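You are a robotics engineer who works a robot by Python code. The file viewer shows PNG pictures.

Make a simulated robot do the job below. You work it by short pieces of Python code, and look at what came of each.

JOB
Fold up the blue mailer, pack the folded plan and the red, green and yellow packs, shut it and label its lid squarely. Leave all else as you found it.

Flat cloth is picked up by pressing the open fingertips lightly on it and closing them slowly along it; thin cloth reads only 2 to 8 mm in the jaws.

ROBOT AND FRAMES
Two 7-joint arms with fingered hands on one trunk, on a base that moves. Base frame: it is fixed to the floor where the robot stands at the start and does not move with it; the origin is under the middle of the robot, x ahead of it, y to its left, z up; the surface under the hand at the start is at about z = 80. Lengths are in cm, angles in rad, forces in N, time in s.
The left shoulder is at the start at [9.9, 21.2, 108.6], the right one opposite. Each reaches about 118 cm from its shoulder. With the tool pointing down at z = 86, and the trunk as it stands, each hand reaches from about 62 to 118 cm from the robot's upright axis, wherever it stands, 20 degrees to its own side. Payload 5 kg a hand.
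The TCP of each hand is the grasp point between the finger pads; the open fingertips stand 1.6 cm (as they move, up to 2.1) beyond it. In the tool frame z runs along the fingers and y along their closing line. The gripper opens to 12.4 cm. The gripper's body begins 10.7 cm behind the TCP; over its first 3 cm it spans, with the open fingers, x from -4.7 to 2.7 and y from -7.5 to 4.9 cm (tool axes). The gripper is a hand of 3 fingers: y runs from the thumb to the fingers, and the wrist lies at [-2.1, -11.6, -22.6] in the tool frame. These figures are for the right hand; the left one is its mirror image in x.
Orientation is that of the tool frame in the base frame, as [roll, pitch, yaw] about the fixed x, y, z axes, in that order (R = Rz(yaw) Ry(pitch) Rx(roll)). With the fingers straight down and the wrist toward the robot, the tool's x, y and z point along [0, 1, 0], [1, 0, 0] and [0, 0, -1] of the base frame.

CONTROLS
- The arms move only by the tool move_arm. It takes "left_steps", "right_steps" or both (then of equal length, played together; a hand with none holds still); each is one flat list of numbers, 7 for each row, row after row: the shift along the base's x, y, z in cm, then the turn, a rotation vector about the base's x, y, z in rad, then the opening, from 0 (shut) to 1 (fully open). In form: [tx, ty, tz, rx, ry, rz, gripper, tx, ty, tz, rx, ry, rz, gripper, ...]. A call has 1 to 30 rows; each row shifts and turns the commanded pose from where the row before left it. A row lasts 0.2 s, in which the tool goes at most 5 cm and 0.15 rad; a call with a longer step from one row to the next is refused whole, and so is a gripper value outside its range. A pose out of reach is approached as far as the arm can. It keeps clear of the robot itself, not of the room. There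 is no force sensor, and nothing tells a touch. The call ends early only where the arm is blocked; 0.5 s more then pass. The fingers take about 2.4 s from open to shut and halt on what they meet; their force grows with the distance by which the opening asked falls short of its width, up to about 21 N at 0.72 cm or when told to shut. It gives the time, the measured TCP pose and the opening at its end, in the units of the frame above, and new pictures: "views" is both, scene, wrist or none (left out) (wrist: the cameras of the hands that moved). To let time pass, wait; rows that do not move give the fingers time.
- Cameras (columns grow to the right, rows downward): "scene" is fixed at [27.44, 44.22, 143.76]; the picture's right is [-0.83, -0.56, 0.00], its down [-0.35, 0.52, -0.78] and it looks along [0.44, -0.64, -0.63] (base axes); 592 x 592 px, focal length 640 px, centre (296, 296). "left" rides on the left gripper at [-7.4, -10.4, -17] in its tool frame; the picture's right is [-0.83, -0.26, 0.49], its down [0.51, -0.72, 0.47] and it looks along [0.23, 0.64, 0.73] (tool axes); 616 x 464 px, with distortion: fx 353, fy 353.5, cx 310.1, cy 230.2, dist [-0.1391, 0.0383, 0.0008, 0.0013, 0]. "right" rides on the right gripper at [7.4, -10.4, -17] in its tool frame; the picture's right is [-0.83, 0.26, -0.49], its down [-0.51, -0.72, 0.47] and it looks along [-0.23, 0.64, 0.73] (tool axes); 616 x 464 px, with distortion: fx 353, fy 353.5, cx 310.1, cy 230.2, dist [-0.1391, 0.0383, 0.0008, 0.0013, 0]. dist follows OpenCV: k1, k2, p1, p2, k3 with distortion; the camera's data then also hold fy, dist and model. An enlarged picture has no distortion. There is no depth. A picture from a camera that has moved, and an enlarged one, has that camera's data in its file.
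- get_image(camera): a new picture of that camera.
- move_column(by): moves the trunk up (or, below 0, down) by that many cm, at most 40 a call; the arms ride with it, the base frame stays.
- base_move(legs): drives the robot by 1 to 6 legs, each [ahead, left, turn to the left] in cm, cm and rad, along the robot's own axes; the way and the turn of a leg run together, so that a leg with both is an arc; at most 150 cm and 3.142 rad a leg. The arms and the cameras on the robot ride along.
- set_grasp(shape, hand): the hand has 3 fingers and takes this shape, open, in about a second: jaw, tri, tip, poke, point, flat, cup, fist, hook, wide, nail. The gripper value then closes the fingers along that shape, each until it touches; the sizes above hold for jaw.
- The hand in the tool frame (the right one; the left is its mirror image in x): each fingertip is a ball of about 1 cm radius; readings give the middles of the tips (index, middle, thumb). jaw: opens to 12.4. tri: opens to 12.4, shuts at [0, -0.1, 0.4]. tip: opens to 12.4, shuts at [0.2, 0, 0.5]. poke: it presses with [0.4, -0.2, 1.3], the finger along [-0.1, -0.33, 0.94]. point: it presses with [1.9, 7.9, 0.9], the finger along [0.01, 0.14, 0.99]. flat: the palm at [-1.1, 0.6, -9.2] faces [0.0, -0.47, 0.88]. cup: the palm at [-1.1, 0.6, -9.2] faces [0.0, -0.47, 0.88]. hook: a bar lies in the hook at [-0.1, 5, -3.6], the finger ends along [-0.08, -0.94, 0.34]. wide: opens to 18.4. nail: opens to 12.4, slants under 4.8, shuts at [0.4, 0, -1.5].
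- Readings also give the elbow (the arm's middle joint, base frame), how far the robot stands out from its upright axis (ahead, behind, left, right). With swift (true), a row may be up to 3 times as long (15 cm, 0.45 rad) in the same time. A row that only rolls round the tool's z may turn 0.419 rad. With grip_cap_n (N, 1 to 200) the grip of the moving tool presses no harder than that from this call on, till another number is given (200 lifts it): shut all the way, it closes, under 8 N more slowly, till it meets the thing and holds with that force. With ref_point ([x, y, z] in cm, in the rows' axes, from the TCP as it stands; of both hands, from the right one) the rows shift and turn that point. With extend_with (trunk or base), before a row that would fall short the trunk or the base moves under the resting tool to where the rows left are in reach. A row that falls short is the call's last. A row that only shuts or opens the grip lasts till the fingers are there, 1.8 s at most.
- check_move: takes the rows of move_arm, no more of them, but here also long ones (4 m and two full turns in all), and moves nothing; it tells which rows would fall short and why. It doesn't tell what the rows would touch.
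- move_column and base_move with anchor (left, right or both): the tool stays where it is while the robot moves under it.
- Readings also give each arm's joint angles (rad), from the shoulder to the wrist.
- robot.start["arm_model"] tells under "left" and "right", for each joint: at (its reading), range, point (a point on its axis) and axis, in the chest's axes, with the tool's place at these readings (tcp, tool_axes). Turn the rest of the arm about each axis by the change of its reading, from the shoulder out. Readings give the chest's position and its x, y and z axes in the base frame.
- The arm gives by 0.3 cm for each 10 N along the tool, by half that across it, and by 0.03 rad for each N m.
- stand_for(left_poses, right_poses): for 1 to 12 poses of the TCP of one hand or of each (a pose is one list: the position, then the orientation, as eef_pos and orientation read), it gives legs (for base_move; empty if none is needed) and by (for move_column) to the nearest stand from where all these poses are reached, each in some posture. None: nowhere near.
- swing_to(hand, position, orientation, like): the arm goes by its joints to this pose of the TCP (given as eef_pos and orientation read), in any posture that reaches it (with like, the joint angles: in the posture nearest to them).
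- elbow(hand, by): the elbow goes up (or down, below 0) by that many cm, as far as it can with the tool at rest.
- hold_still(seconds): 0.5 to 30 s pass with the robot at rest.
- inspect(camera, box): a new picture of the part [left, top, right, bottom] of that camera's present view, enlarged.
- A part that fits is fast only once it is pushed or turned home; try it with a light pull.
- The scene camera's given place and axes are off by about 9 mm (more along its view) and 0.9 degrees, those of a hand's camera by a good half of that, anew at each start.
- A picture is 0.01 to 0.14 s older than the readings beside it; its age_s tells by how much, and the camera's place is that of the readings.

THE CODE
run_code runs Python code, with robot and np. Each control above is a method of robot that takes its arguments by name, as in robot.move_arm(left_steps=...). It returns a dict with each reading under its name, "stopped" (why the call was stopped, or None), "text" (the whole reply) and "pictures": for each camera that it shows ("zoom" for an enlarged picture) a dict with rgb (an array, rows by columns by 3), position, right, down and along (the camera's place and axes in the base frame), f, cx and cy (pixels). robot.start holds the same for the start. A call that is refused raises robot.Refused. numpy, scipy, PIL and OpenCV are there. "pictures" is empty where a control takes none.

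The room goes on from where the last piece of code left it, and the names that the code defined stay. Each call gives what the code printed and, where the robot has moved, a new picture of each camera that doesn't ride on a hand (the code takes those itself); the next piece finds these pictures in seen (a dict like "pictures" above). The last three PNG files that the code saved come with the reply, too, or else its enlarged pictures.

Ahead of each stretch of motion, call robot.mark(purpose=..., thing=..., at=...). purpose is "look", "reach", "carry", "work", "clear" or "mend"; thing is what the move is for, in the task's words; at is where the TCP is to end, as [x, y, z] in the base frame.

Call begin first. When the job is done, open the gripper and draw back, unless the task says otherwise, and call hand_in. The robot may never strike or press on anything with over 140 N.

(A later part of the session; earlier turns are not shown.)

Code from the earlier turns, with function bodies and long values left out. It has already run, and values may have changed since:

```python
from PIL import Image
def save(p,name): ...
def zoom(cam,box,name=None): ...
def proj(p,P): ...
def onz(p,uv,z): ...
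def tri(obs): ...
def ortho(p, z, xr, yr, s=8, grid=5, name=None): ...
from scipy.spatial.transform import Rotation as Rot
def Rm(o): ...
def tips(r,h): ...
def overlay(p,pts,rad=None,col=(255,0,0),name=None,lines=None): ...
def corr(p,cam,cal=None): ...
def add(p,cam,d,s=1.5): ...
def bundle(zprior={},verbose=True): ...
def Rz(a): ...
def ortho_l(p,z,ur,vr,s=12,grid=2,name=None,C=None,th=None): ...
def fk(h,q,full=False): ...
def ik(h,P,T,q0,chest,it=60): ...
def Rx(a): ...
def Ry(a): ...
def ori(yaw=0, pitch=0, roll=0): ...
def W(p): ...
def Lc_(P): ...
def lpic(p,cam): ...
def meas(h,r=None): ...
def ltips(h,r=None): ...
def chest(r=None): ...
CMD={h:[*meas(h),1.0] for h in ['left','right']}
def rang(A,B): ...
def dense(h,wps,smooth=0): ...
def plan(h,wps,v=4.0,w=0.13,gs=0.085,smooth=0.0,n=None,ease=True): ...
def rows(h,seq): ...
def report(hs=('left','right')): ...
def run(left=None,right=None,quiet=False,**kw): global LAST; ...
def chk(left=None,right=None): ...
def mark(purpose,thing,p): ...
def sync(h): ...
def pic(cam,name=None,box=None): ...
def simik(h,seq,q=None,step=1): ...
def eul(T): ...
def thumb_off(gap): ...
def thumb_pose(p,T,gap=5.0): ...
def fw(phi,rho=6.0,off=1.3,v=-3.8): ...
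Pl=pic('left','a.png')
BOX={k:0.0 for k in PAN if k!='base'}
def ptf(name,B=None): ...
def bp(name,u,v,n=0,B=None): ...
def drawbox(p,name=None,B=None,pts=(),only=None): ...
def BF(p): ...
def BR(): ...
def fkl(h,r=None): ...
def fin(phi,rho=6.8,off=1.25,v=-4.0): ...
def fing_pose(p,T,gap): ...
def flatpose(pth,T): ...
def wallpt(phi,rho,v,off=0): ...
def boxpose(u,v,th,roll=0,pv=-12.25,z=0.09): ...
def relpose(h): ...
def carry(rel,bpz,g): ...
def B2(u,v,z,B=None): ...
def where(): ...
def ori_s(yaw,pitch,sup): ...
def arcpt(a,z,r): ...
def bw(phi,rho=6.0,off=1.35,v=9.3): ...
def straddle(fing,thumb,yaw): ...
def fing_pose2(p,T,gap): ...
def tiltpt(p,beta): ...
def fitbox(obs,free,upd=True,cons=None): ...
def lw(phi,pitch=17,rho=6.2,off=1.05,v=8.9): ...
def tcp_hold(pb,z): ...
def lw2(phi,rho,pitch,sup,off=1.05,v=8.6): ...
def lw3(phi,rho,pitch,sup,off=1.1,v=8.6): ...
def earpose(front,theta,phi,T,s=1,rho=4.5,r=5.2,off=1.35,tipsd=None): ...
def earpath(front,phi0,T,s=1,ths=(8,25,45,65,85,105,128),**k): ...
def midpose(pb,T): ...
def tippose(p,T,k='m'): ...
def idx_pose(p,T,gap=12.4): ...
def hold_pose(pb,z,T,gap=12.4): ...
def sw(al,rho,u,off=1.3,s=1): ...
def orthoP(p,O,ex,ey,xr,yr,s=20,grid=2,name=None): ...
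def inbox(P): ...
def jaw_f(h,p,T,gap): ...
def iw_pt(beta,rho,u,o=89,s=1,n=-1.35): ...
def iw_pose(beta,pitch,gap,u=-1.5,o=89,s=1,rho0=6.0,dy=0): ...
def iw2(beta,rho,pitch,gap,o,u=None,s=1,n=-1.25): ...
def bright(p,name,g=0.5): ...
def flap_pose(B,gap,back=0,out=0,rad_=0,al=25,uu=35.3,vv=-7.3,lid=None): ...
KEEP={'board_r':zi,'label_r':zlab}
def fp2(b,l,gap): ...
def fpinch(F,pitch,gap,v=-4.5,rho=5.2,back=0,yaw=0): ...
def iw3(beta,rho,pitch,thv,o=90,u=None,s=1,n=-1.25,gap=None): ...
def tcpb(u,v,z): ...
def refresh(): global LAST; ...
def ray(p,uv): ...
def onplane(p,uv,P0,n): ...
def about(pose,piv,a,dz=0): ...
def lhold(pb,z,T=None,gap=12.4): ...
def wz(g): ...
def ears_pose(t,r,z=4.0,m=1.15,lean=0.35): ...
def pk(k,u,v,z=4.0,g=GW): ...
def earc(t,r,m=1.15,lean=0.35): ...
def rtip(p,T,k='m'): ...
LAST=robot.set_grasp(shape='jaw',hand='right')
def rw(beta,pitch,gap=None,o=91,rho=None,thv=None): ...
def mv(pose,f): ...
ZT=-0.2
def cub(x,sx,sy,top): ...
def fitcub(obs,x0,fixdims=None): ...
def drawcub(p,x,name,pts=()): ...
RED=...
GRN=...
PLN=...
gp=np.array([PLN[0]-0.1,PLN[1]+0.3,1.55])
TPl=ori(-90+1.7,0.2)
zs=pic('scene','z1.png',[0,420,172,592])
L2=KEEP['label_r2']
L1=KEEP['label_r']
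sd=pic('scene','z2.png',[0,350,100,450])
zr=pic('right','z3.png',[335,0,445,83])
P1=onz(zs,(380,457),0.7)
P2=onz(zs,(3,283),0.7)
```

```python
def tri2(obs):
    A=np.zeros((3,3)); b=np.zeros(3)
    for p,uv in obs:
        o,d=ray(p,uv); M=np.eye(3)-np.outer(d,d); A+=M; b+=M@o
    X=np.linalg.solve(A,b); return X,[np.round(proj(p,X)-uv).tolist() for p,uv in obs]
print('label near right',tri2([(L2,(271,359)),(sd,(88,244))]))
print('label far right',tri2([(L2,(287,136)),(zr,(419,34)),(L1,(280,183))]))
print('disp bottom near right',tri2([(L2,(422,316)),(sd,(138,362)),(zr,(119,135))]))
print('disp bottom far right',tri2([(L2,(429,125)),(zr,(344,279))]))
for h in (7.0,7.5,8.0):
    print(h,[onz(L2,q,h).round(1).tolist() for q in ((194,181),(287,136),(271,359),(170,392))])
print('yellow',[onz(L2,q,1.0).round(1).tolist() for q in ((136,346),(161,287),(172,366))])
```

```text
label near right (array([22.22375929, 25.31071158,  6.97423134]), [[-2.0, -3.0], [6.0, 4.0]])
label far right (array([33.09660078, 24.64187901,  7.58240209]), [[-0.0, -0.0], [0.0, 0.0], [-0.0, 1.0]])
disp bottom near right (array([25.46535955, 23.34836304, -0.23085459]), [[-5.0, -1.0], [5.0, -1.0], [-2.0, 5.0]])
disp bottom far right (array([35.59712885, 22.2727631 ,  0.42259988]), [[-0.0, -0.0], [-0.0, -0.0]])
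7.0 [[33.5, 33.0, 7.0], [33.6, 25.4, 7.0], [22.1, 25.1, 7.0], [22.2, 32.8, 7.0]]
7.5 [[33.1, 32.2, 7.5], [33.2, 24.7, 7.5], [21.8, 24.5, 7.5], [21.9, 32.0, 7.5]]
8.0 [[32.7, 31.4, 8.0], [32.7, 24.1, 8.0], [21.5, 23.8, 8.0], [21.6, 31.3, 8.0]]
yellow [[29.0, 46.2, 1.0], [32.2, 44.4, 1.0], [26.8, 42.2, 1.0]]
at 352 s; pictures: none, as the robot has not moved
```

```python
print('edge',[onz(seen_l,q,ZT).round(2) for seen_l in [pic('scene')] for q in ((277,588),(300,532),(340,448))])
PLN[:3]=9.95,37.0,3.1; PLN[5]=0.9
gq=2.2
oi=np.array([-0.82,gq/2+0.95,0.48]); ot=np.array([0,-(gq/2+1.05),0.35])
T0=ori(-90,0,32); d=T0@(oi-ot); d/=np.linalg.norm(d)
Rr=Rot.align_vectors([np.array([0,-1.,0])],[d])[0].as_matrix(); TPu=Rr@T0
def pushp(u,v,z): return (np.array([u,v,z])-TPu@(oi+ot)/2,TPu,gq/12.4)
wps=[pushp(14,37.4,3.4),pushp(18.9,37.5,3.0),pushp(18.9,37.5,1.2)]
sl=plan('left',wps,v=2.2,w=0.12,smooth=0.35)
q=simik('left',sl,step=4)
print('middle PIP',(sl[-1][0]+TPu@np.array([2.9,7.0,-4.5])).round(1),'mid tip',(sl[-1][0]+TPu@np.array([1.6,2.1,0.45])).round(1))
mark('mend','folded plan',sl[-1][0])
run(sl,grip_cap_n=200)
zs=pic('scene','z1.png',[0,380,212,592]); pl=pic('left','l.png')
```

```text
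edge [array([-14.19,  28.92,  -0.2 ]), array([-13.52,  22.4 ,  -0.2 ]), array([-12.92,  10.31,  -0.2 ])]
0 [10.2 37.3  2.8] [ 1.82  0.73 -0.83  1.02  1.71 -1.63 -1.32] 0.0 0.0 elbow [-32.  51.  17.]
4 [13.3 37.4  3.7] [ 1.65  0.88 -0.74  1.31  1.7  -1.19 -1.38] 0.0 0.0 elbow [-39.  56.  14.]
8 [19.  37.5  2.4] [ 1.62  0.76 -0.62  1.17  1.61 -1.15 -1.5 ] 0.0 0.0 elbow [-36.  53.  11.]
9 [19.  37.5  1.8] [ 1.61  0.75 -0.61  1.17  1.59 -1.16 -1.51] 0.0 0.0 elbow [-36.  52.  11.]
middle PIP [20.1 31.4  8. ] mid tip [20.9 35.8  2.5]
left tcp [18.92 37.26  1.91] err [-0.11 -0.28  0.14] rot [ 0.003  0.004 -0.002] gap 2.24 tips [[18.79, 35.1, 1.31], [20.89, 35.51, 2.52], [18.74, 39.41, 1.33]] q [1.578, 0.709, -0.508, 1.169, 1.52, -1.215, -1.504]
at 355 s; pictures: scene, z1.png, l.png
```

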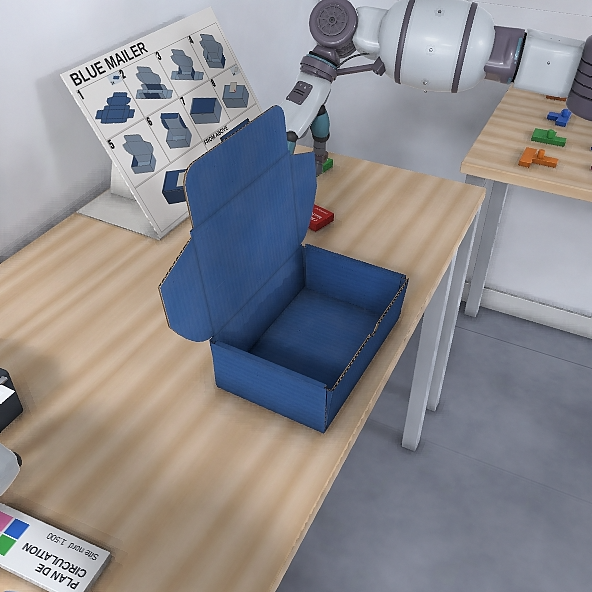

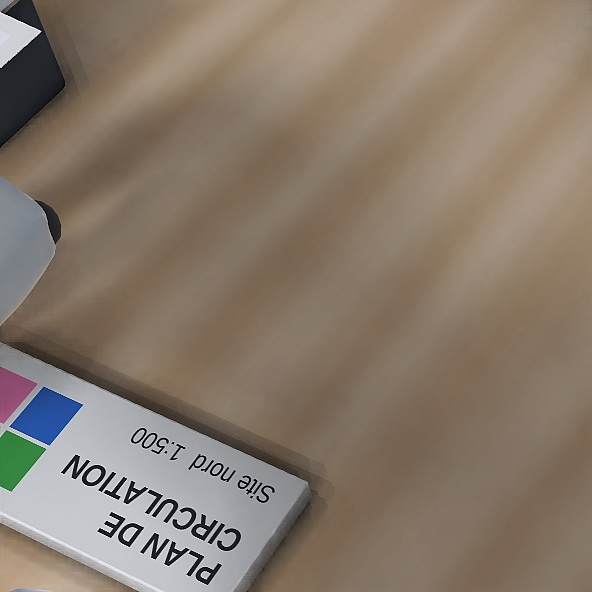

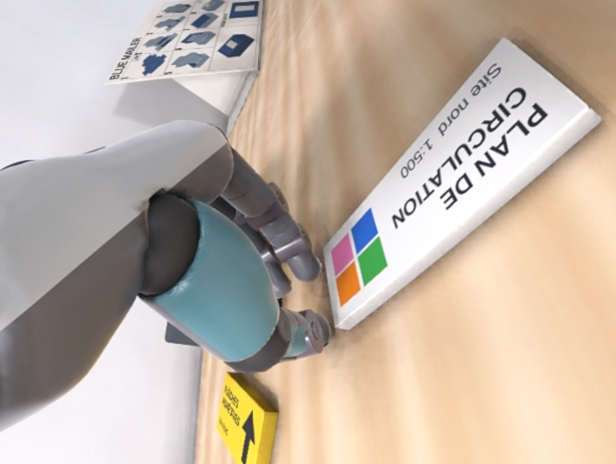

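```python
zy=pic('left','z1.png',[190,355,335,464]); KEEP['yel_l']=zy
zq=pic('left','z2.png',[290,190,490,340])
ze=pic('scene','z3.png',[230,472,350,592])
```

```text
at 355 s; pictures: z1.png, z2.png, z3.png
```

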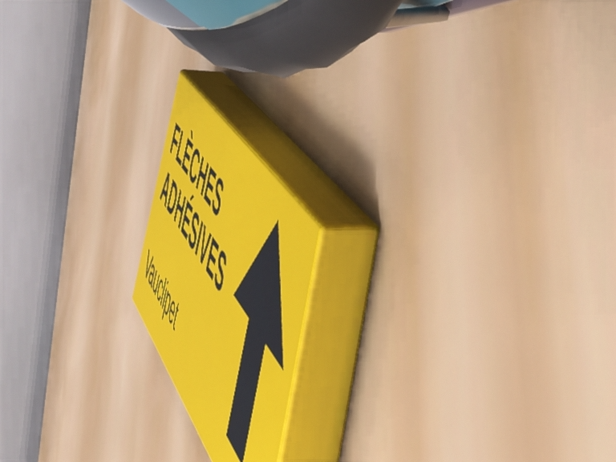

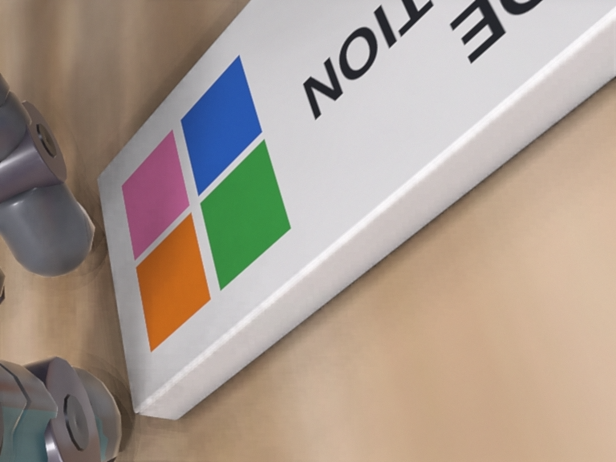

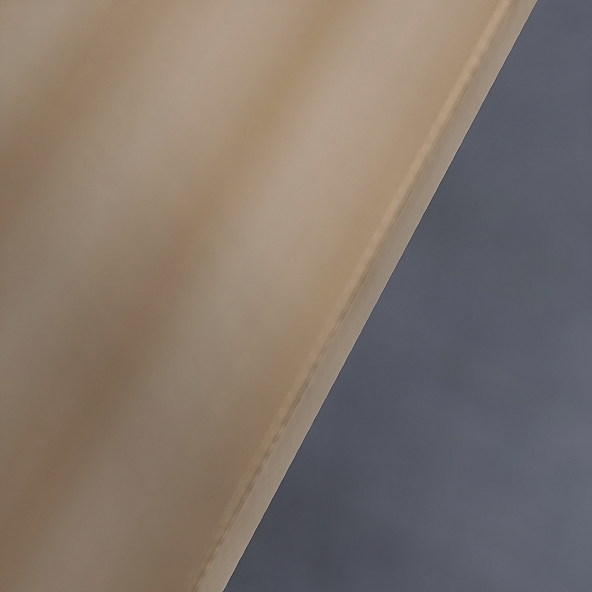

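```python
PLN=fitcub([(zq,1,-1,1,(97,178)),(zq,1,1,1,(135,413)),(zq,1,1,0,(177,421)),(pl,-1,-1,1,(505,38)),(pl,-1,1,1,(592,108)),(pl,-1,1,0,(602,119)),(zs,-1,-1,1,(307,482)),(zs,-1,-1,0,(313,494))],list(PLN[:6])+[ZT])
YEL=fitcub([(zy,1,-1,1,(180,69)),(zy,-1,-1,1,(322,226)),(zy,-1,-1,0,(380,228)),(zy,1,1,1,(133,298)),(L2,-1,1,1,(136,346))],[31,42,-28,8,6,1.2])
print('edge',[onz(ze,q,ZT).round(2) for q in ((512,5),(345,305),(200,585))],[onz(ze,q,-3.2).round(2) for q in ((535,2),(224,590))])
drawcub(zy,YEL,'z1.png'); drawcub(L2,YEL,'z2.png')
```

```text
[10.01 36.86  3.14 14.74  5.32  0.94  0.07] [[1, 2], [-1, 0], [0, -2], [2, -2], [1, 0], [5, 2], [-1, -6], [-3, -5]]
[ 33.54  42.11 -28.96  11.17   5.48   1.18] [[0, 1], [1, 0], [1, -1], [0, -1], [-7, -12]]
edge [array([-13.71,  13.91,  -0.2 ]), array([-13.61,  22.6 ,  -0.2 ]), array([-13.73,  29.44,  -0.2 ])] [array([-13.44,  11.6 ,  -3.2 ]), array([-13.5 ,  28.07,  -3.2 ])]
at 355 s; pictures: z1.png, z2.png
```

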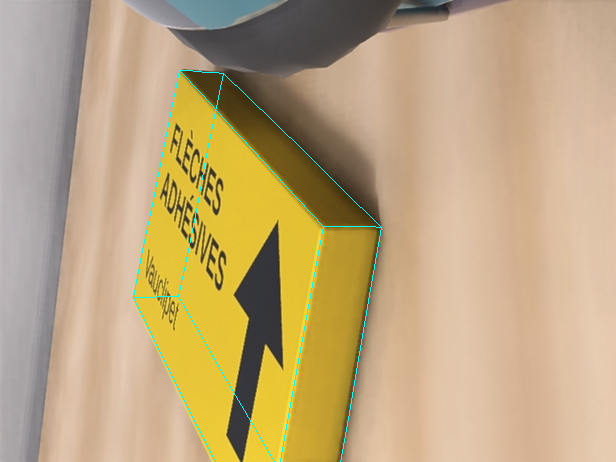

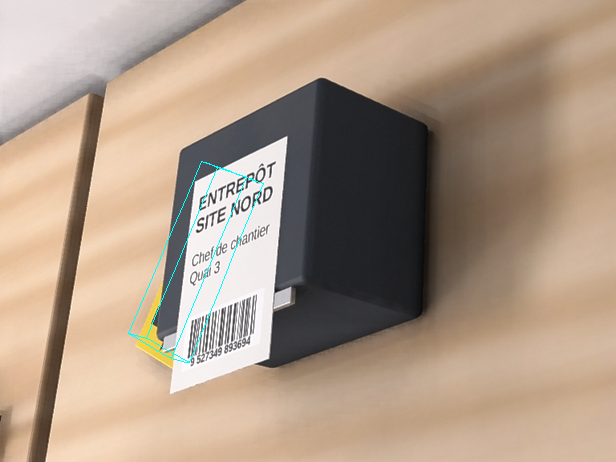

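```python
sl=plan('left',[pushp(17.6,37.5,1.2)],n=2,ease=False)
CM=CMD['left']; CMD['left']=list(sl[-1])
sl+=plan('left',[pushp(-1.0,36.6,1.2)],v=2.2); CMD['left']=CM
sl+=[pushp(u_,36.6,1.2) for u_ in (-1.6,-2.1,-2.5)]
simik('left',sl,step=5)
mark('mend','folded plan',sl[-1][0])
run(sl)
pl=pic('left','l.png')
```

```text
0 [18.4 37.5  1.8] [ 1.56  0.73 -0.51  1.2   1.53 -1.2  -1.49] 0.0 0.0 elbow [-36.  52.   9.]
5 [10.6 37.2  1.8] [ 1.41  0.88 -0.49  1.48  1.58 -1.13 -1.37] 0.0 0.0 elbow [-43.  57.   8.]
10 [-0.2 36.7  1.8] [ 1.16  1.07 -0.37  1.8   1.63 -1.03 -1.24] 0.0 0.0 elbow [-53.  63.   9.]
14 [-2.4 36.6  1.8] [ 1.08  1.09 -0.31  1.86  1.63 -1.03 -1.23] 0.0 0.0 elbow [-55.  63.   9.]
left tcp [-2.59 36.57  1.85] err [-0.22 -0.07  0.08] rot [0.003 0.004 0.   ] gap 2.26 tips [[-2.73, 34.4, 1.25], [-0.63, 34.82, 2.46], [-2.79, 38.71, 1.27]] q [1.086, 1.098, -0.316, 1.861, 1.63, -1.023, -1.222]
at 358 s; pictures: scene, l.png
```

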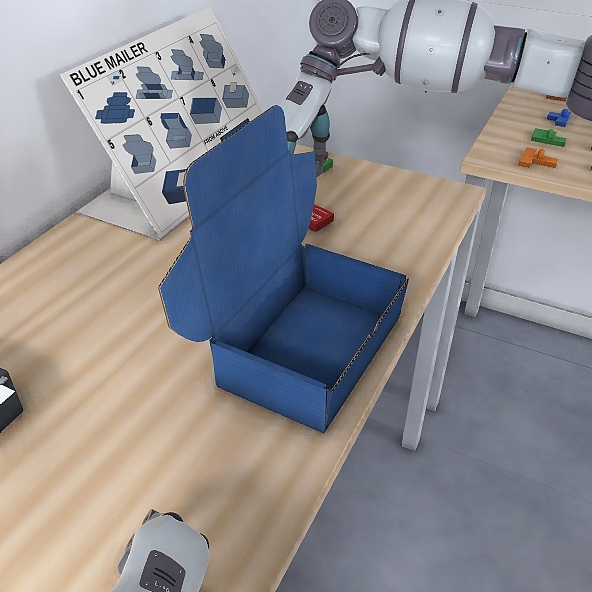

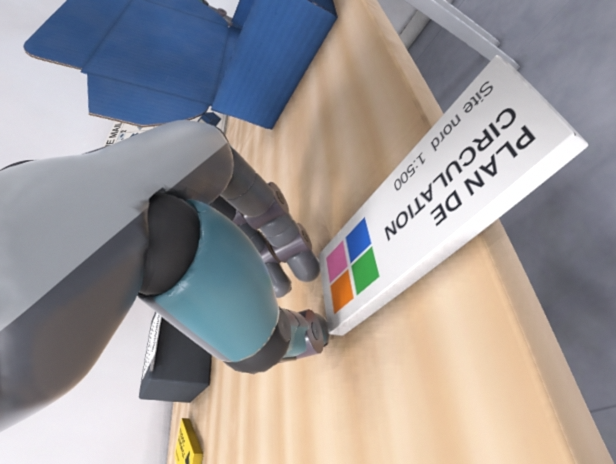

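```python
import inspect as _i
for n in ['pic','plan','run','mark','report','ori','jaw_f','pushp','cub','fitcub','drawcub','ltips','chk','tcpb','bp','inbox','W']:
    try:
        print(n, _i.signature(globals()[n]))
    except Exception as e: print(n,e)
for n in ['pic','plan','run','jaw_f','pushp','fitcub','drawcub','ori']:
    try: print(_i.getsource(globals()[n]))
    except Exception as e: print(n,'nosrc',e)
print(CMD)
print(BOX)
report()
p=pic('scene','s0')
p=pic('left','l0')
p=pic('right','r0')
```

```text
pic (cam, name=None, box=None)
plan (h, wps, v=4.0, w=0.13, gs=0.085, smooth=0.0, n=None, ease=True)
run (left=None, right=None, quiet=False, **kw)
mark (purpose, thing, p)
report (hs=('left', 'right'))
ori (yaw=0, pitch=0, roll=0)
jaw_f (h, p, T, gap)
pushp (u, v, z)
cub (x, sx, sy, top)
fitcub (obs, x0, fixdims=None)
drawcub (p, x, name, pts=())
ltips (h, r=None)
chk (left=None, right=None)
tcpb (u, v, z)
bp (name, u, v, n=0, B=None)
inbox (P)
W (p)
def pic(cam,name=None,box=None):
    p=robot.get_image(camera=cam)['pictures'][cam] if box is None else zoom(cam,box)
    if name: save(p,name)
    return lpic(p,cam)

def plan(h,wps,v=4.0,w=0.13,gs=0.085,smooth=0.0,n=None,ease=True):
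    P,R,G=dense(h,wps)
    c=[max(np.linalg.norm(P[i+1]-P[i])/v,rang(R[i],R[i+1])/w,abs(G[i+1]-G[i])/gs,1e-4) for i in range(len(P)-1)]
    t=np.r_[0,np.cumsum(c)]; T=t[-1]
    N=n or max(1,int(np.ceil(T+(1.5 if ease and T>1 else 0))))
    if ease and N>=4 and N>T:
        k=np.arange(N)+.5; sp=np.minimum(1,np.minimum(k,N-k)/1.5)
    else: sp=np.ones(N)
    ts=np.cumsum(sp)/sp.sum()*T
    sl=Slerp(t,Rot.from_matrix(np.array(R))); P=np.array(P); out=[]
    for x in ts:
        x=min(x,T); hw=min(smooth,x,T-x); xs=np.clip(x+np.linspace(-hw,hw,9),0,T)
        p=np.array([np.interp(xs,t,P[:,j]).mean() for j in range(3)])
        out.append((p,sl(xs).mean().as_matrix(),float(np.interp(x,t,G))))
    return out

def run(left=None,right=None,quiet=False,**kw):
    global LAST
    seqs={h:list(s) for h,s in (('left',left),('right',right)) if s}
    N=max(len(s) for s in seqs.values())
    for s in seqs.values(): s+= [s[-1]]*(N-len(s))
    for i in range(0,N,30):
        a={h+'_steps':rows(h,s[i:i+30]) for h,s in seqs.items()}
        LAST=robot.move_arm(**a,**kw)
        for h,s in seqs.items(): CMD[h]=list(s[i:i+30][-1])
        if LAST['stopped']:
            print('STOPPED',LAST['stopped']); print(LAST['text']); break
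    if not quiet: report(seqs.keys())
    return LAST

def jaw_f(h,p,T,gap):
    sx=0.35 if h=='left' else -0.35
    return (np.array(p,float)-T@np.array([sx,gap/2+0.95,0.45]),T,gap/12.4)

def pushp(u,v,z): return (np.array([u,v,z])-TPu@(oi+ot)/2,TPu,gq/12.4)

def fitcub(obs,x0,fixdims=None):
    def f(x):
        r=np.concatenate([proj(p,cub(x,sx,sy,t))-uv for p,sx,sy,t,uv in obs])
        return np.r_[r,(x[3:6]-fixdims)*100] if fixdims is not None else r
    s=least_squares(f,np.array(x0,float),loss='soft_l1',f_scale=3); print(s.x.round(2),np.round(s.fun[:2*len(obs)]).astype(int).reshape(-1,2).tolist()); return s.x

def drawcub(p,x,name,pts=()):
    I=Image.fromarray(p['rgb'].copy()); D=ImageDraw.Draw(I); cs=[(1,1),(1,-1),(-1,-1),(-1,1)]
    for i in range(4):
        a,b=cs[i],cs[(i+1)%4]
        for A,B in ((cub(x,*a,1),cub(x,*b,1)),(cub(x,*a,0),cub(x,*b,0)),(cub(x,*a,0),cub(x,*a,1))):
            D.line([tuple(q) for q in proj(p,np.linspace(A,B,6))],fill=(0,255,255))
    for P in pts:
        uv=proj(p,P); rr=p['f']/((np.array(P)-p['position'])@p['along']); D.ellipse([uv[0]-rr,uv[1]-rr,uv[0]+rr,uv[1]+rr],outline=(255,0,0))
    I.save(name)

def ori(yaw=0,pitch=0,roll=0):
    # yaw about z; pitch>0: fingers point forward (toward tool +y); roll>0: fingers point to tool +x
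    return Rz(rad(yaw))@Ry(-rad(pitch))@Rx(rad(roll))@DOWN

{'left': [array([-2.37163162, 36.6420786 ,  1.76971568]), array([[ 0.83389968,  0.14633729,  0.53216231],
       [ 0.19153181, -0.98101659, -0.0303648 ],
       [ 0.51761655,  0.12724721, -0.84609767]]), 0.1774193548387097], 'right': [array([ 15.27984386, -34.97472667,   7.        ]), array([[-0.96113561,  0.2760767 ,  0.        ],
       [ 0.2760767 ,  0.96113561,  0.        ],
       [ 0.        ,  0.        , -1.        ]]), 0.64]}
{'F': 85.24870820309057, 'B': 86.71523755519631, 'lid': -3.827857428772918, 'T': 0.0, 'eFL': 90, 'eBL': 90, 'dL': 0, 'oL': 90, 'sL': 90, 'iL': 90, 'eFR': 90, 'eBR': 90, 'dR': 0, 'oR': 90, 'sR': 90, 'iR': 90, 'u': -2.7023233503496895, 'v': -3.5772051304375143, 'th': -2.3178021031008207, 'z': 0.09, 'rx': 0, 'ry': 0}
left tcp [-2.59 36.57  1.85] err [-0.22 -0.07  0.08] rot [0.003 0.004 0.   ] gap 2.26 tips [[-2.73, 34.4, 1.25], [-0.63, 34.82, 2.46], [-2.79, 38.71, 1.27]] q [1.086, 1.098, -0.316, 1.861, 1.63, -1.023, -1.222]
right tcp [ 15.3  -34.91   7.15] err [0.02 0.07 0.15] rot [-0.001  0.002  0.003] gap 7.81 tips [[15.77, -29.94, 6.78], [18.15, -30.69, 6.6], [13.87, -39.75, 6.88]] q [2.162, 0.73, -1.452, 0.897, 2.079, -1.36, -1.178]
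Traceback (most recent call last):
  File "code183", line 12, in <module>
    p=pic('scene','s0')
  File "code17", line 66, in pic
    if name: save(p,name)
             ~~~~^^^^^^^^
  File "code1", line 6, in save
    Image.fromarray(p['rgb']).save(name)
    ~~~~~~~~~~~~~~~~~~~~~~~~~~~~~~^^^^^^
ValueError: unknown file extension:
at 358 s; pictures: none, as the robot has not moved
```

```python
ps=pic('scene','s0.png')
pl=pic('left','l0.png')
pr=pic('right','r0.png')
```

```text
at 358 s; pictures: s0.png, l0.png, r0.png
```

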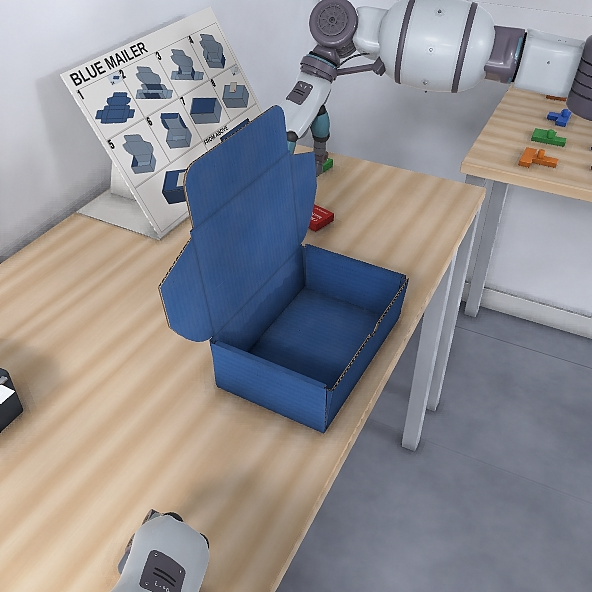

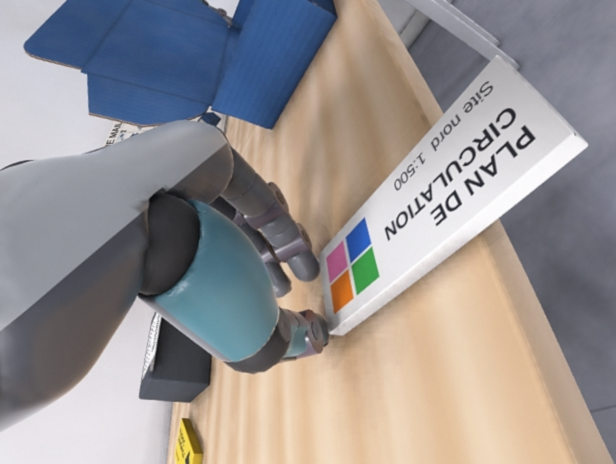

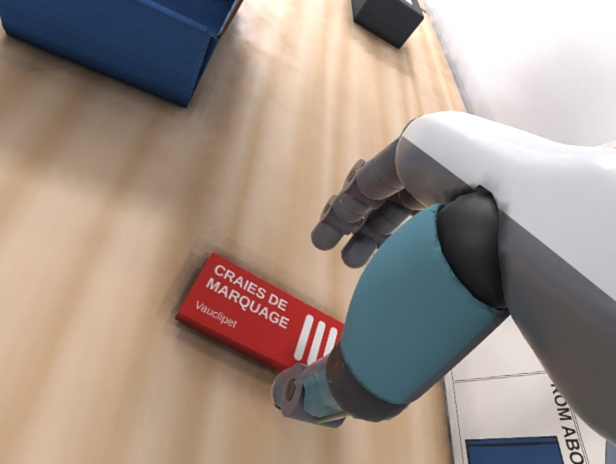

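```python
z1=pic('left','z1.png',[400,20,616,236])
z2=pic('left','z2.png',[270,220,400,350])
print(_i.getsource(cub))
for uv in [(498,55),(577,136),(330,332),(322,255)]: print(onz(pl,uv,1.0).round(2))
for uv in [(588,144),(341,336)]: print(onz(pl,uv,0.05).round(2))
for uv in [(444,112),(500,219),(560,335),(385,0)]: print('edge',onz(pl,uv,0.05).round(2))
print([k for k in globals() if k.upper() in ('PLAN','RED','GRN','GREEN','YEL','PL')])
```

```text
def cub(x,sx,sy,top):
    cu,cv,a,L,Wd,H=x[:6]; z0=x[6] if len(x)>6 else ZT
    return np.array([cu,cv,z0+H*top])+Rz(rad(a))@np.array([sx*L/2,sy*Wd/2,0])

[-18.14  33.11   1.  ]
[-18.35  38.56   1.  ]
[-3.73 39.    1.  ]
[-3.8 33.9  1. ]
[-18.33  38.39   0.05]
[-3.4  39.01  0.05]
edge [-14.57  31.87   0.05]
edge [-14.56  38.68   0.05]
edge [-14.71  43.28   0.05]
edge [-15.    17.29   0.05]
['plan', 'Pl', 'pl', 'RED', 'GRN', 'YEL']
at 358 s; pictures: z1.png, z2.png
```

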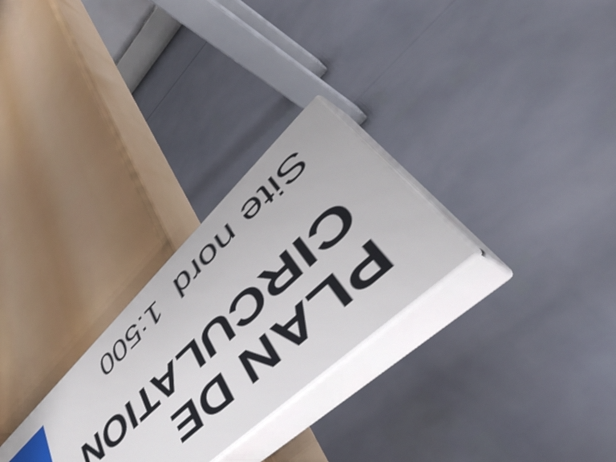

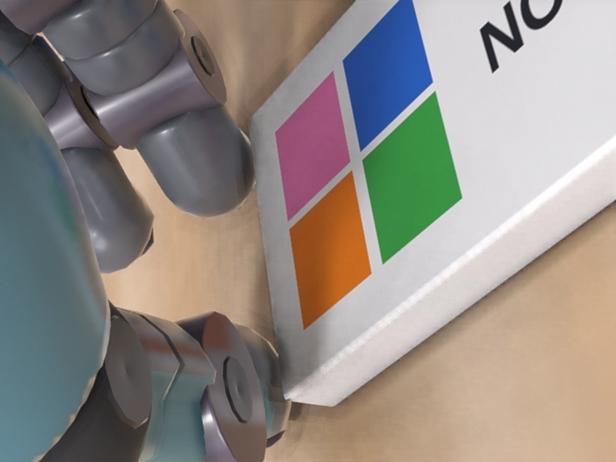

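```python
print(pl['position'].round(2))
print(onz(z1,(165,250),0.05).round(2),onz(z1,(198,226),0.05).round(2),onz(z1,(115,165),0.05).round(2))
zz=pic('left','z3.png',[460,200,580,320])
for uv in [(325,430),(380,410),(440,392)]:
    print(onz(ps,uv,-0.2).round(2))
print(onz(ps,(278,590),-0.2).round(2),onz(ps,(270,590),-0.2).round(2))
print(Pl,RED,GRN,YEL)
```

```text
[-19.51  46.17  11.53]
[-13.37  31.63   0.05] [-14.42  31.95   0.05] [-13.03  26.86   0.05]
[-10.15   8.65  -0.2 ]
[-15.1    2.52  -0.2 ]
[-21.07  -3.97  -0.2 ]
[-14.37  29.05  -0.2 ] [-13.66  29.42  -0.2 ]
{'position': array([-7.70290575, 22.644762  , 16.52438942]), 'right': array([-0.83630278,  0.1461688 , -0.5284244 ]), 'down': array([ 0.49565644,  0.61354013, -0.61473019]), 'along': array([ 0.2343552 , -0.77601752, -0.58555482]), 'f': 353.0, 'cx': 310.1, 'cy': 230.2, 'fy': 353.5, 'dist': array([-0.1391,  0.0383,  0.0008,  0.0013,  0.    ]), 'model': 'radial', 'age_s': 0.043, 'rgb': array([[[201, 203, 210],
        [201, 201, 210],
        [202, 202, 211],
        ...,
        [221, 220, 230],
        [219, 218, 228],
        [218, 216, 225]],

       [[202, 202, 210],
        [202, 202, 210],
        [203, 202, 211],
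        ...,
        [216, 216, 225],
        [209, 209, 218],
        [206, 205, 214]],

       [[203, 202, 210],
        [202, 201, 210],
        [202, 201, 209],
        ...,
        [207, 206, 215],
        [200, 200, 208],
        [191, 191, 199]],

       ...,

       [[ 63,  95, 144],
        [ 62,  94, 143],
        [ 63,  95, 144],
        ...,
        [144, 118,  96],
        [145, 119,  96],
        [145, 119,  97]],

       [[ 65,  97, 145],
        [ 63,  94, 143],
        [ 64,  95, 144],
        ...,
        [145, 119,  96],
        [144, 118,  95],
        [145, 119,  96]],

       [[ 64,  96, 144],
        [ 63,  94, 143],
        [ 63,  94, 143],
        ...,
        [143, 118,  95],
        [145, 119,  95],
        [147, 120,  97]]], shape=(464, 616, 3), dtype=uint8)} [ 15.67984386 -34.97472667 -16.02618901  12.18001718   5.07070835
   1.52550084] [ 20.90644809 -50.93588535 -99.95990144   8.11724985   4.94349033
   1.56196179] [ 33.53846978  42.1096191  -28.96131828  11.16758731   5.47923913
   1.1831828 ]
at 358 s; pictures: z3.png
```

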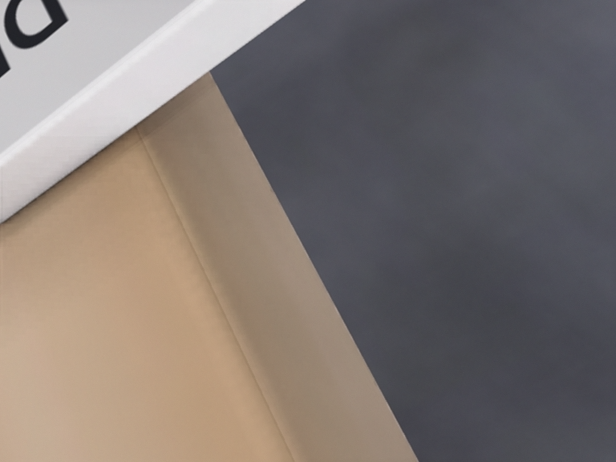

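```python
print(onz(zz,(140,128),0.05).round(2),onz(zz,(295,460),0.05).round(2))
print(TPu.round(2),oi,ot)
print(ori(-90,0).round(2))
print(LAST['text'][:1500])
```

```text
[-13.62  38.7    0.05] [-13.61  42.39   0.05]
[[ 0.83  0.15  0.53]
 [ 0.19 -0.98 -0.03]
 [ 0.52  0.13 -0.85]] [-0.82  2.05  0.48] [ 0.   -2.15  0.35]
[[ 1.  0.  0.]
 [ 0. -1.  0.]
 [ 0.  0. -1.]]
time_s: 357.9
left_eef_pos: [57.12, 29.0, 81.92]
left_orientation: [2.997, -0.541, 0.352]
left_finger_gap: 2.26
left_shape: jaw
left_fingertips: [[-0.83, 2.03, 0.5], [1.63, 2.08, 0.57], [-0.05, -2.2, 0.33]]
left_joint angles: [1.086, 1.098, -0.316, 1.861, 1.63, -1.023, -1.222]
left_elbow: [2.08, 48.88, 89.67]
right_eef_pos: [84.03, -39.59, 87.22]
right_orientation: [-3.14, -0.002, 2.993]
right_finger_gap: 7.81
right_shape: jaw
right_fingertips: [[0.9, 4.91, 0.36], [-1.59, 4.84, 0.54], [0.05, -5.05, 0.28]]
right_joint angles: [2.162, 0.73, -1.452, 0.897, 2.079, -1.36, -1.178]
right_elbow: [41.36, -60.58, 107.63]
left joints allow a turn about the tool's z of: [2.443, -3.84]
trunk travel left (down, up): [-27.5, 28.8]
robot x, y, heading: [-12.57, -16.89, 0.129]
stands out: [98.2, 29.7, 72.5, 60.9]
chest position: [-4.68, -15.89, 109.91]
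chest axes: [[0.8012, 0.1027, -0.5895], [-0.1272, 0.9919, 0.0], [0.5847, 0.075, 0.8078]]
at 358 s; pictures: none, as the robot has not moved
```

```python
Tg=ori(-87.4,0)
s1=plan('left',[pushp(-3.4,36.6,1.2)],v=0.6)
sv=list(CMD['left']); CMD['left']=list(s1[-1])
p1=pushp(-2.9,36.6,4.0)
s2=plan('left',[p1,([-12,36.1,5.5],ori(-86,0,12),0.55),([-16.45,35.85,4.2],Tg,0.62)],v=3,smooth=0.6)
CMD['left']=sv
print(len(s1),len(s2))
q=simik('left',s1+s2,step=2)
chk(left=s1+s2)
# place pose
Tp=ori(BOX['th'],0)
Pp=tcpb(-0.3,-4.5,1.6); print(Pp)
CMD['left']=[np.array([-16.45,35.85,0.95]),Tg,0]
s3=plan('left',[([-16.45,35.85,6],Tg),([-12,15,16],ori(-45,0)),(Pp+[0,0,12],Tp),(Pp,Tp)],v=4,smooth=1)
CMD['left']=sv
q=simik('left',s3,q=q,step=2)
```

```text
3 9
0 [-2.7 36.6  1.8] [ 1.07  1.09 -0.3   1.86  1.63 -1.02 -1.23] 0.0 0.0 elbow [-55.  63.   9.]
2 [-3.3 36.6  1.8] [ 1.05  1.1  -0.28  1.87  1.63 -1.03 -1.22] 0.0 0.0 elbow [-56.  63.   9.]
4 [-3.5 36.6  4.5] [ 1.11  1.1  -0.29  1.88  1.64 -1.09 -1.18] 0.0 0.0 elbow [-55.  63.  10.]
6 [-7.1 36.4  5. ] [ 1.18  1.16 -0.36  1.9   1.71 -1.2  -1.12] 0.0 0.0 elbow [-54.  64.  13.]
8 [-11.   36.2   5.4] [ 1.28  1.21 -0.47  1.91  1.79 -1.3  -1.06] 0.0 0.0 elbow [-54.  65.  16.]
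10 [-15.6  35.9   4.4] [ 1.37  1.25 -0.6   1.9   1.91 -1.41 -1.  ] 0.0 0.0 elbow [-54.  66.  18.]
11 [-16.4  35.8   4.2] [ 1.4   1.26 -0.65  1.9   1.94 -1.41 -0.99] 0.0 0.0 elbow [-54.  66.  19.]
every row is in reach
left fingertips at the last pose, as now bent (base frame): [[42.9, 24.2, 83.9], [45.3, 24.5, 83.9], [42.9, 28.5, 84.1]]
[-3.18406802 -8.06139091  1.69      ]
0 [-16.4  35.8   2.3] [ 1.39  1.27 -0.69  1.9   1.94 -1.38 -1.02] 0.0 0.0 elbow [-55.  66.  19.]
2 [-15.7  32.2   7.7] [ 1.52  1.25 -0.73  1.96  1.9  -1.35 -0.78] 0.0 0.0 elbow [-53.  66.  20.]
4 [-14.2  25.3  11.1] [ 1.66  1.18 -0.81  2.06  1.73 -1.28 -0.35] 0.0 0.0 elbow [-49.  64.  20.]
6 [-12.7  18.3  14.4] [ 1.84  1.07 -0.93  2.13  1.52 -1.28  0.1 ] 0.0 0.0 elbow [-43.  62.  22.]
8 [-10.5  11.2  15.6] [ 1.99  0.93 -1.09  2.14  1.31 -1.34  0.52] 0.0 0.0 elbow [-37.  57.  24.]
10 [-7.8  3.9 14.9] [ 2.1   0.75 -1.25  2.09  1.13 -1.41  0.88] 0.0 0.0 elbow [-31.  51.  26.]
12 [-5.  -3.4 14.2] [ 2.2   0.56 -1.4   1.98  1.04 -1.5   1.21] 0.0 0.0 elbow [-26.  44.  29.]
14 [-3.2 -7.9 10.7] [ 2.23  0.44 -1.5   1.89  0.98 -1.53  1.4 ] 0.0 0.0 elbow [-23.  38.  30.]
16 [-3.2 -8.1  3. ] [ 2.12  0.44 -1.55  1.89  0.86 -1.49  1.44] 0.0 0.0 elbow [-23.  38.  25.]
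17 [-3.2 -8.1  1.7] [ 2.09  0.43 -1.54  1.89  0.83 -1.49  1.44] 0.0 0.0 elbow [-23.  38.  24.]
at 358 s; pictures: scene
```

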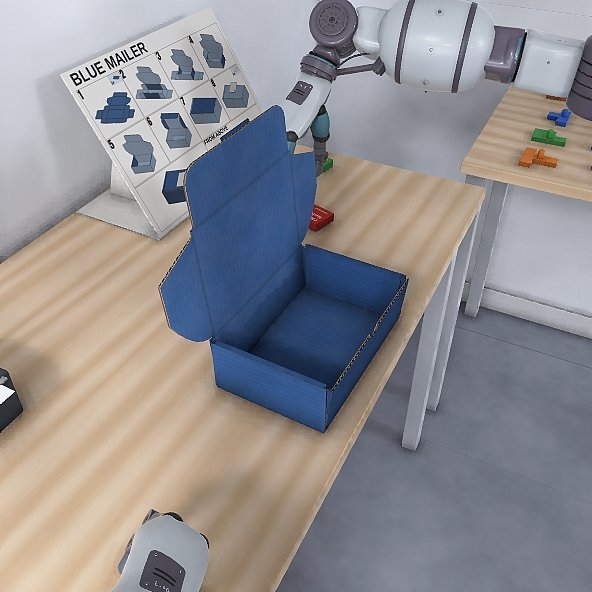

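```python
mark('work','folded plan',s1[-1][0]); run(left=s1,quiet=True)
mark('reach','folded plan',[-16.45,35.85,0.95]); run(left=s2)
pl=pic('left','l0.png')
```

```text
left tcp [-16.68  35.68   4.36] err [-0.23 -0.17  0.16] rot [-0.003 -0.002 -0.001] gap 7.06 tips [[-17.25, 31.03, 3.83], [-14.86, 31.04, 3.94], [-16.91, 40.5, 4.03]] q [1.248, 1.178, -0.431, 1.913, 1.876, -1.508, -0.953]
at 361 s; pictures: scene, l0.png
```

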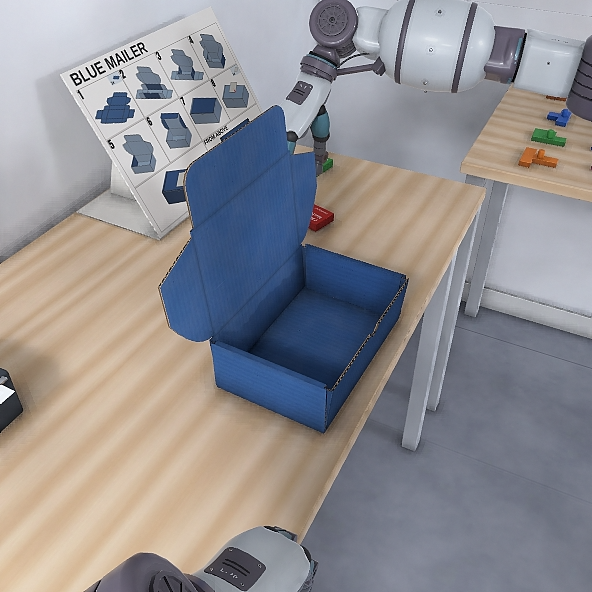

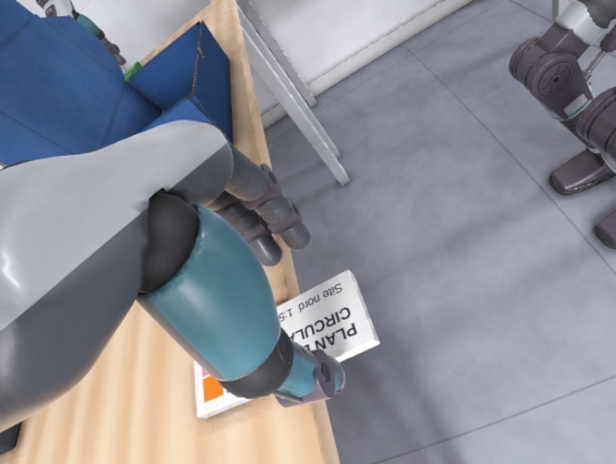

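```python
for uv in [(349,269),(377,339),(196,414)]: print(onz(pl,uv,1.0).round(2))
for uv in [(380,344),(203,419)]: print(onz(pl,uv,0.05).round(2))
print(onz(pl,(313,410),0.05).round(2),onz(pl,(323,460),0.05).round(2))
drawcub(pl,np.array([-11.9,36.1,2.4,14.74,5.32,0.94,0.05]),'a.png',pts=ltips('left'))
```

```text
[-19.12  33.27   1.  ]
[-19.37  38.67   1.  ]
[-4.41 38.86  1.  ]
[-19.21  38.7    0.05]
[-4.19 39.09  0.05]
[-13.61  41.06   0.05] [-13.55  44.04   0.05]
at 361 s; pictures: a.png
```

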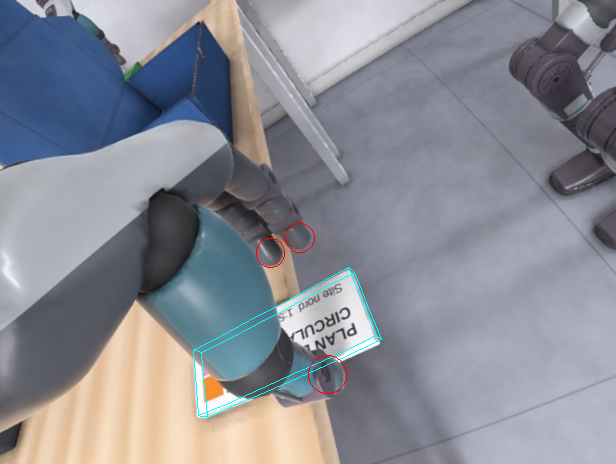

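```python
Tg=ori(-88,0)
run(left=plan('left',[([-16.45,36.15,0.78],Tg,0.56)],v=1.5),quiet=True)
run(left=[(CMD['left'][0],Tg,0.0)])
pl=pic('left','l0.png',[220,200,440,420])
```

```text
left tcp [-16.55  36.06   0.96] err [-0.1  -0.09  0.18] rot [0.004 0.003 0.001] gap 4.8 tips [[-17.38, 32.71, 0.47], [-14.8, 32.75, 0.53], [-16.65, 39.62, 0.76]] q [1.197, 1.175, -0.443, 1.902, 1.847, -1.478, -0.997]
at 364 s; pictures: scene, l0.png
```

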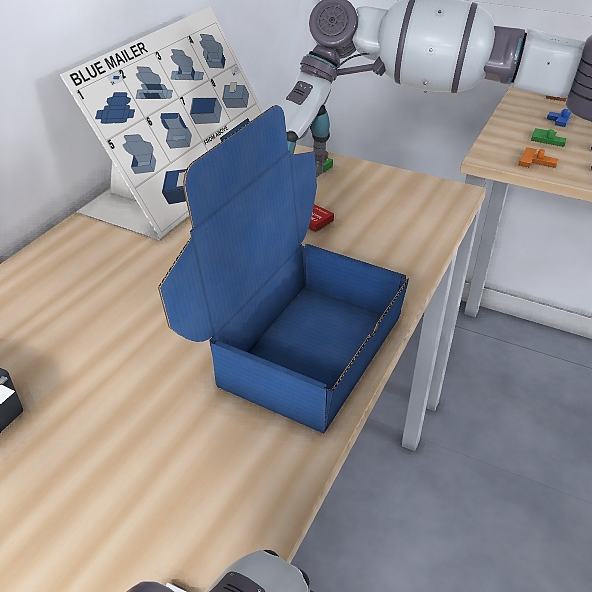

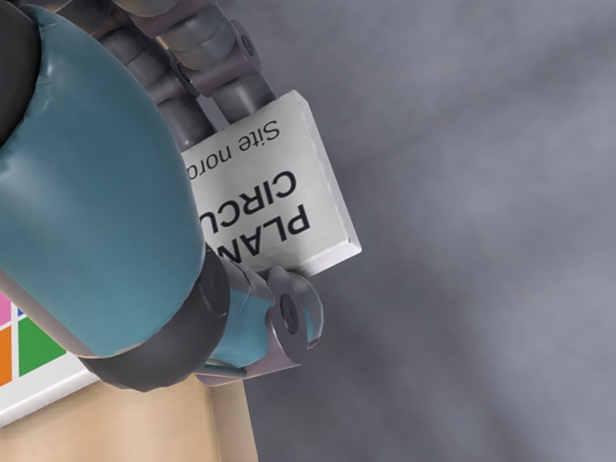

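```python
mark('carry','folded plan',Pp)
run(left=plan('left',[([-16.45,36.15,2.0],Tg),([-14.5,35.0,4.5],ori(-85,0))],v=1.2,smooth=0.5))
pl=pic('left','l0.png')
```

```text
left tcp [-14.65  34.84   4.55] err [-0.15 -0.16  0.05] rot [-0.002  0.001  0.   ] gap 4.79 tips [[-15.3, 31.45, 4.07], [-12.73, 31.61, 4.14], [-14.93, 38.39, 4.33]] q [1.29, 1.129, -0.447, 1.885, 1.834, -1.522, -0.897]
at 366 s; pictures: scene, l0.png
```

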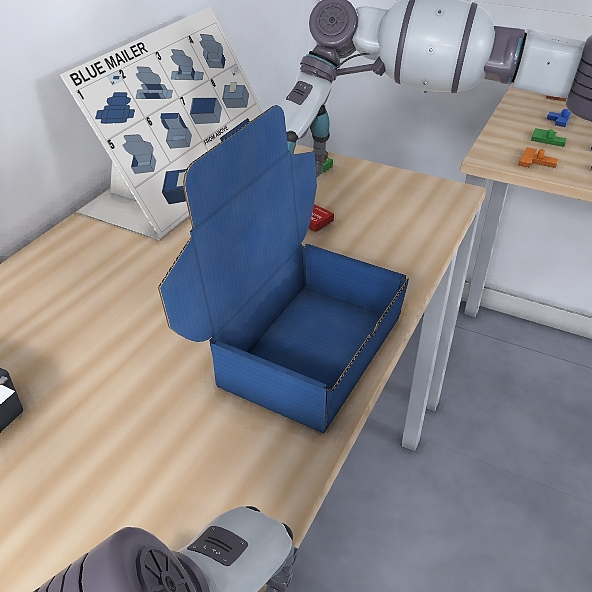

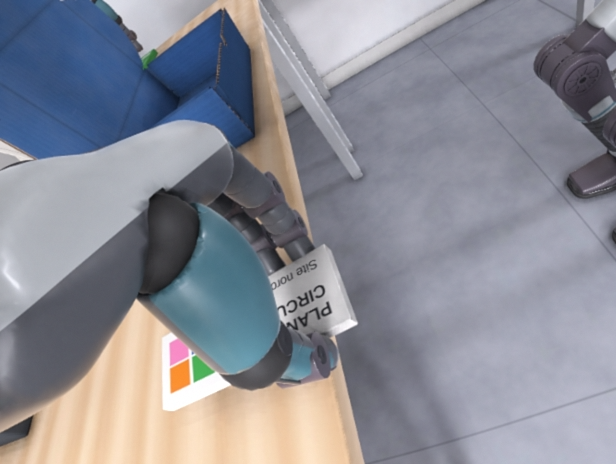

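```python
x=fitcub([(pl,-1,-1,1,(325,245)),(pl,-1,1,1,(352,319)),(pl,-1,1,0,(357,324)),(pl,1,-1,1,(162,338)),(pl,1,1,1,(163,408)),(pl,1,1,0,(170,411))],[-10,35.3,5,14.74,5.32,0.94,3.7],fixdims=np.array([14.74,5.32,0.94]))
Tp=ori(BOX['th'],0)
Pp=tcpb(-0.3,-4.6,1.5)
s3=plan('left',[([-10,27,11],ori(-62,0)),([-7,12,15],ori(-28,0)),(Pp+[0,0,11],Tp)],v=3.5,w=0.12,smooth=1.2)
run(left=s3)
pl=pic('left','l0.png')
```

```text
[-9.72 35.31  5.   14.74  5.32  0.94  3.55] [[0, 1], [-1, 0], [1, 0], [-1, 0], [-1, 0], [2, -1]]
left tcp [-3.33 -8.38 12.71] err [-0.14 -0.22  0.12] rot [-0.007  0.001  0.003] gap 4.78 tips [[-0.04, -9.46, 12.23], [0.11, -6.88, 12.28], [-6.88, -8.22, 12.5]] q [1.895, 0.325, -1.07, 1.888, 0.733, -1.841, 1.168]
at 370 s; pictures: scene, l0.png
```

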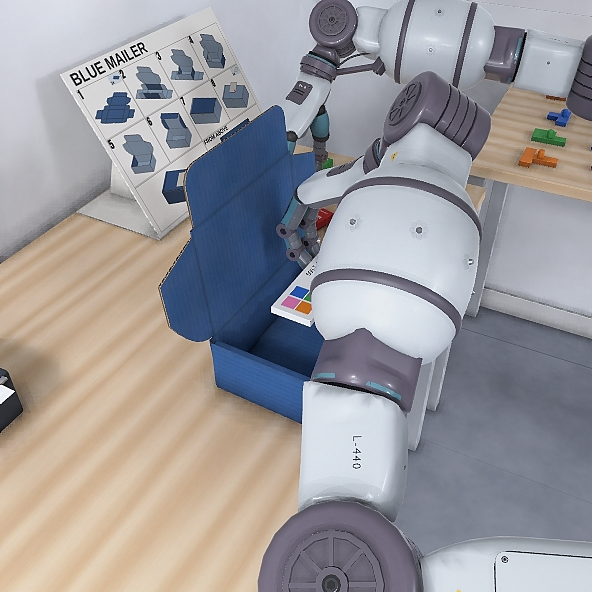

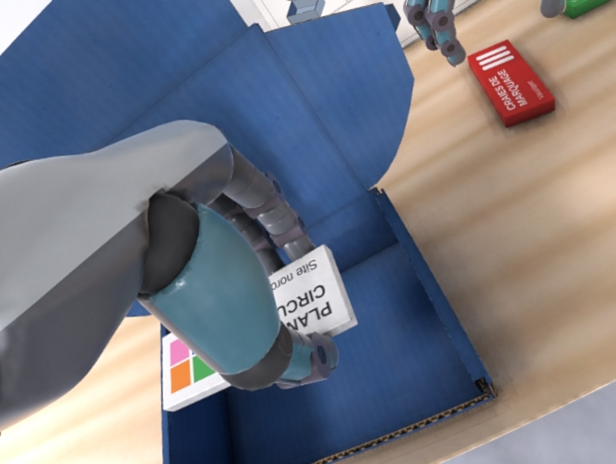

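```python
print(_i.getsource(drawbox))
drawbox(pl,BOX,'a.png') if 'name' in str(_i.signature(drawbox)) else None
for uv in [(495,396),(378,190)]: print(inbox(onz(pl,uv,7.95)).round(2))
for uv in [(400,432),(320,461)]: print('front',inbox(onz(pl,uv,7.9)).round(2))
for uv in [(397,243),(345,271)]: print('floor back',inbox(onz(pl,uv,0.35)).round(2))
```

```text
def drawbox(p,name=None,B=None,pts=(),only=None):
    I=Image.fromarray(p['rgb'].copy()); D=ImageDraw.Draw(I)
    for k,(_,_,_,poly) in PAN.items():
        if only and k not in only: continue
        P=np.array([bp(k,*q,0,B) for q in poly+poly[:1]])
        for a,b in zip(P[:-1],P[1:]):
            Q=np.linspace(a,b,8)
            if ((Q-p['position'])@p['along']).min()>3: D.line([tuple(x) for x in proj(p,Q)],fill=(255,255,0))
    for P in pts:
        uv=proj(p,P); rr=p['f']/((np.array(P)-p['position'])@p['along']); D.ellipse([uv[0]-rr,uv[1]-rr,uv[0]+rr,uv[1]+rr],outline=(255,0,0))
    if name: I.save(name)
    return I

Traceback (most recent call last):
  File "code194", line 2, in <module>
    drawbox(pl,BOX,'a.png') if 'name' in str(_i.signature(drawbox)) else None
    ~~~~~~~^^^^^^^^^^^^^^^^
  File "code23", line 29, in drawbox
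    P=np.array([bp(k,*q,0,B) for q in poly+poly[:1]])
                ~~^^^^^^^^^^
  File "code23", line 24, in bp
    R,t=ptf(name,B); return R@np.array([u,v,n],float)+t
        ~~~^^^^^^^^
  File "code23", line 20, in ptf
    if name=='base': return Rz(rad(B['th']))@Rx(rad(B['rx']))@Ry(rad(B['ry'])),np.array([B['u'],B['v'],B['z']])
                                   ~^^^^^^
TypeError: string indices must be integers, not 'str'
at 370 s; pictures: none, as the robot has not moved
```

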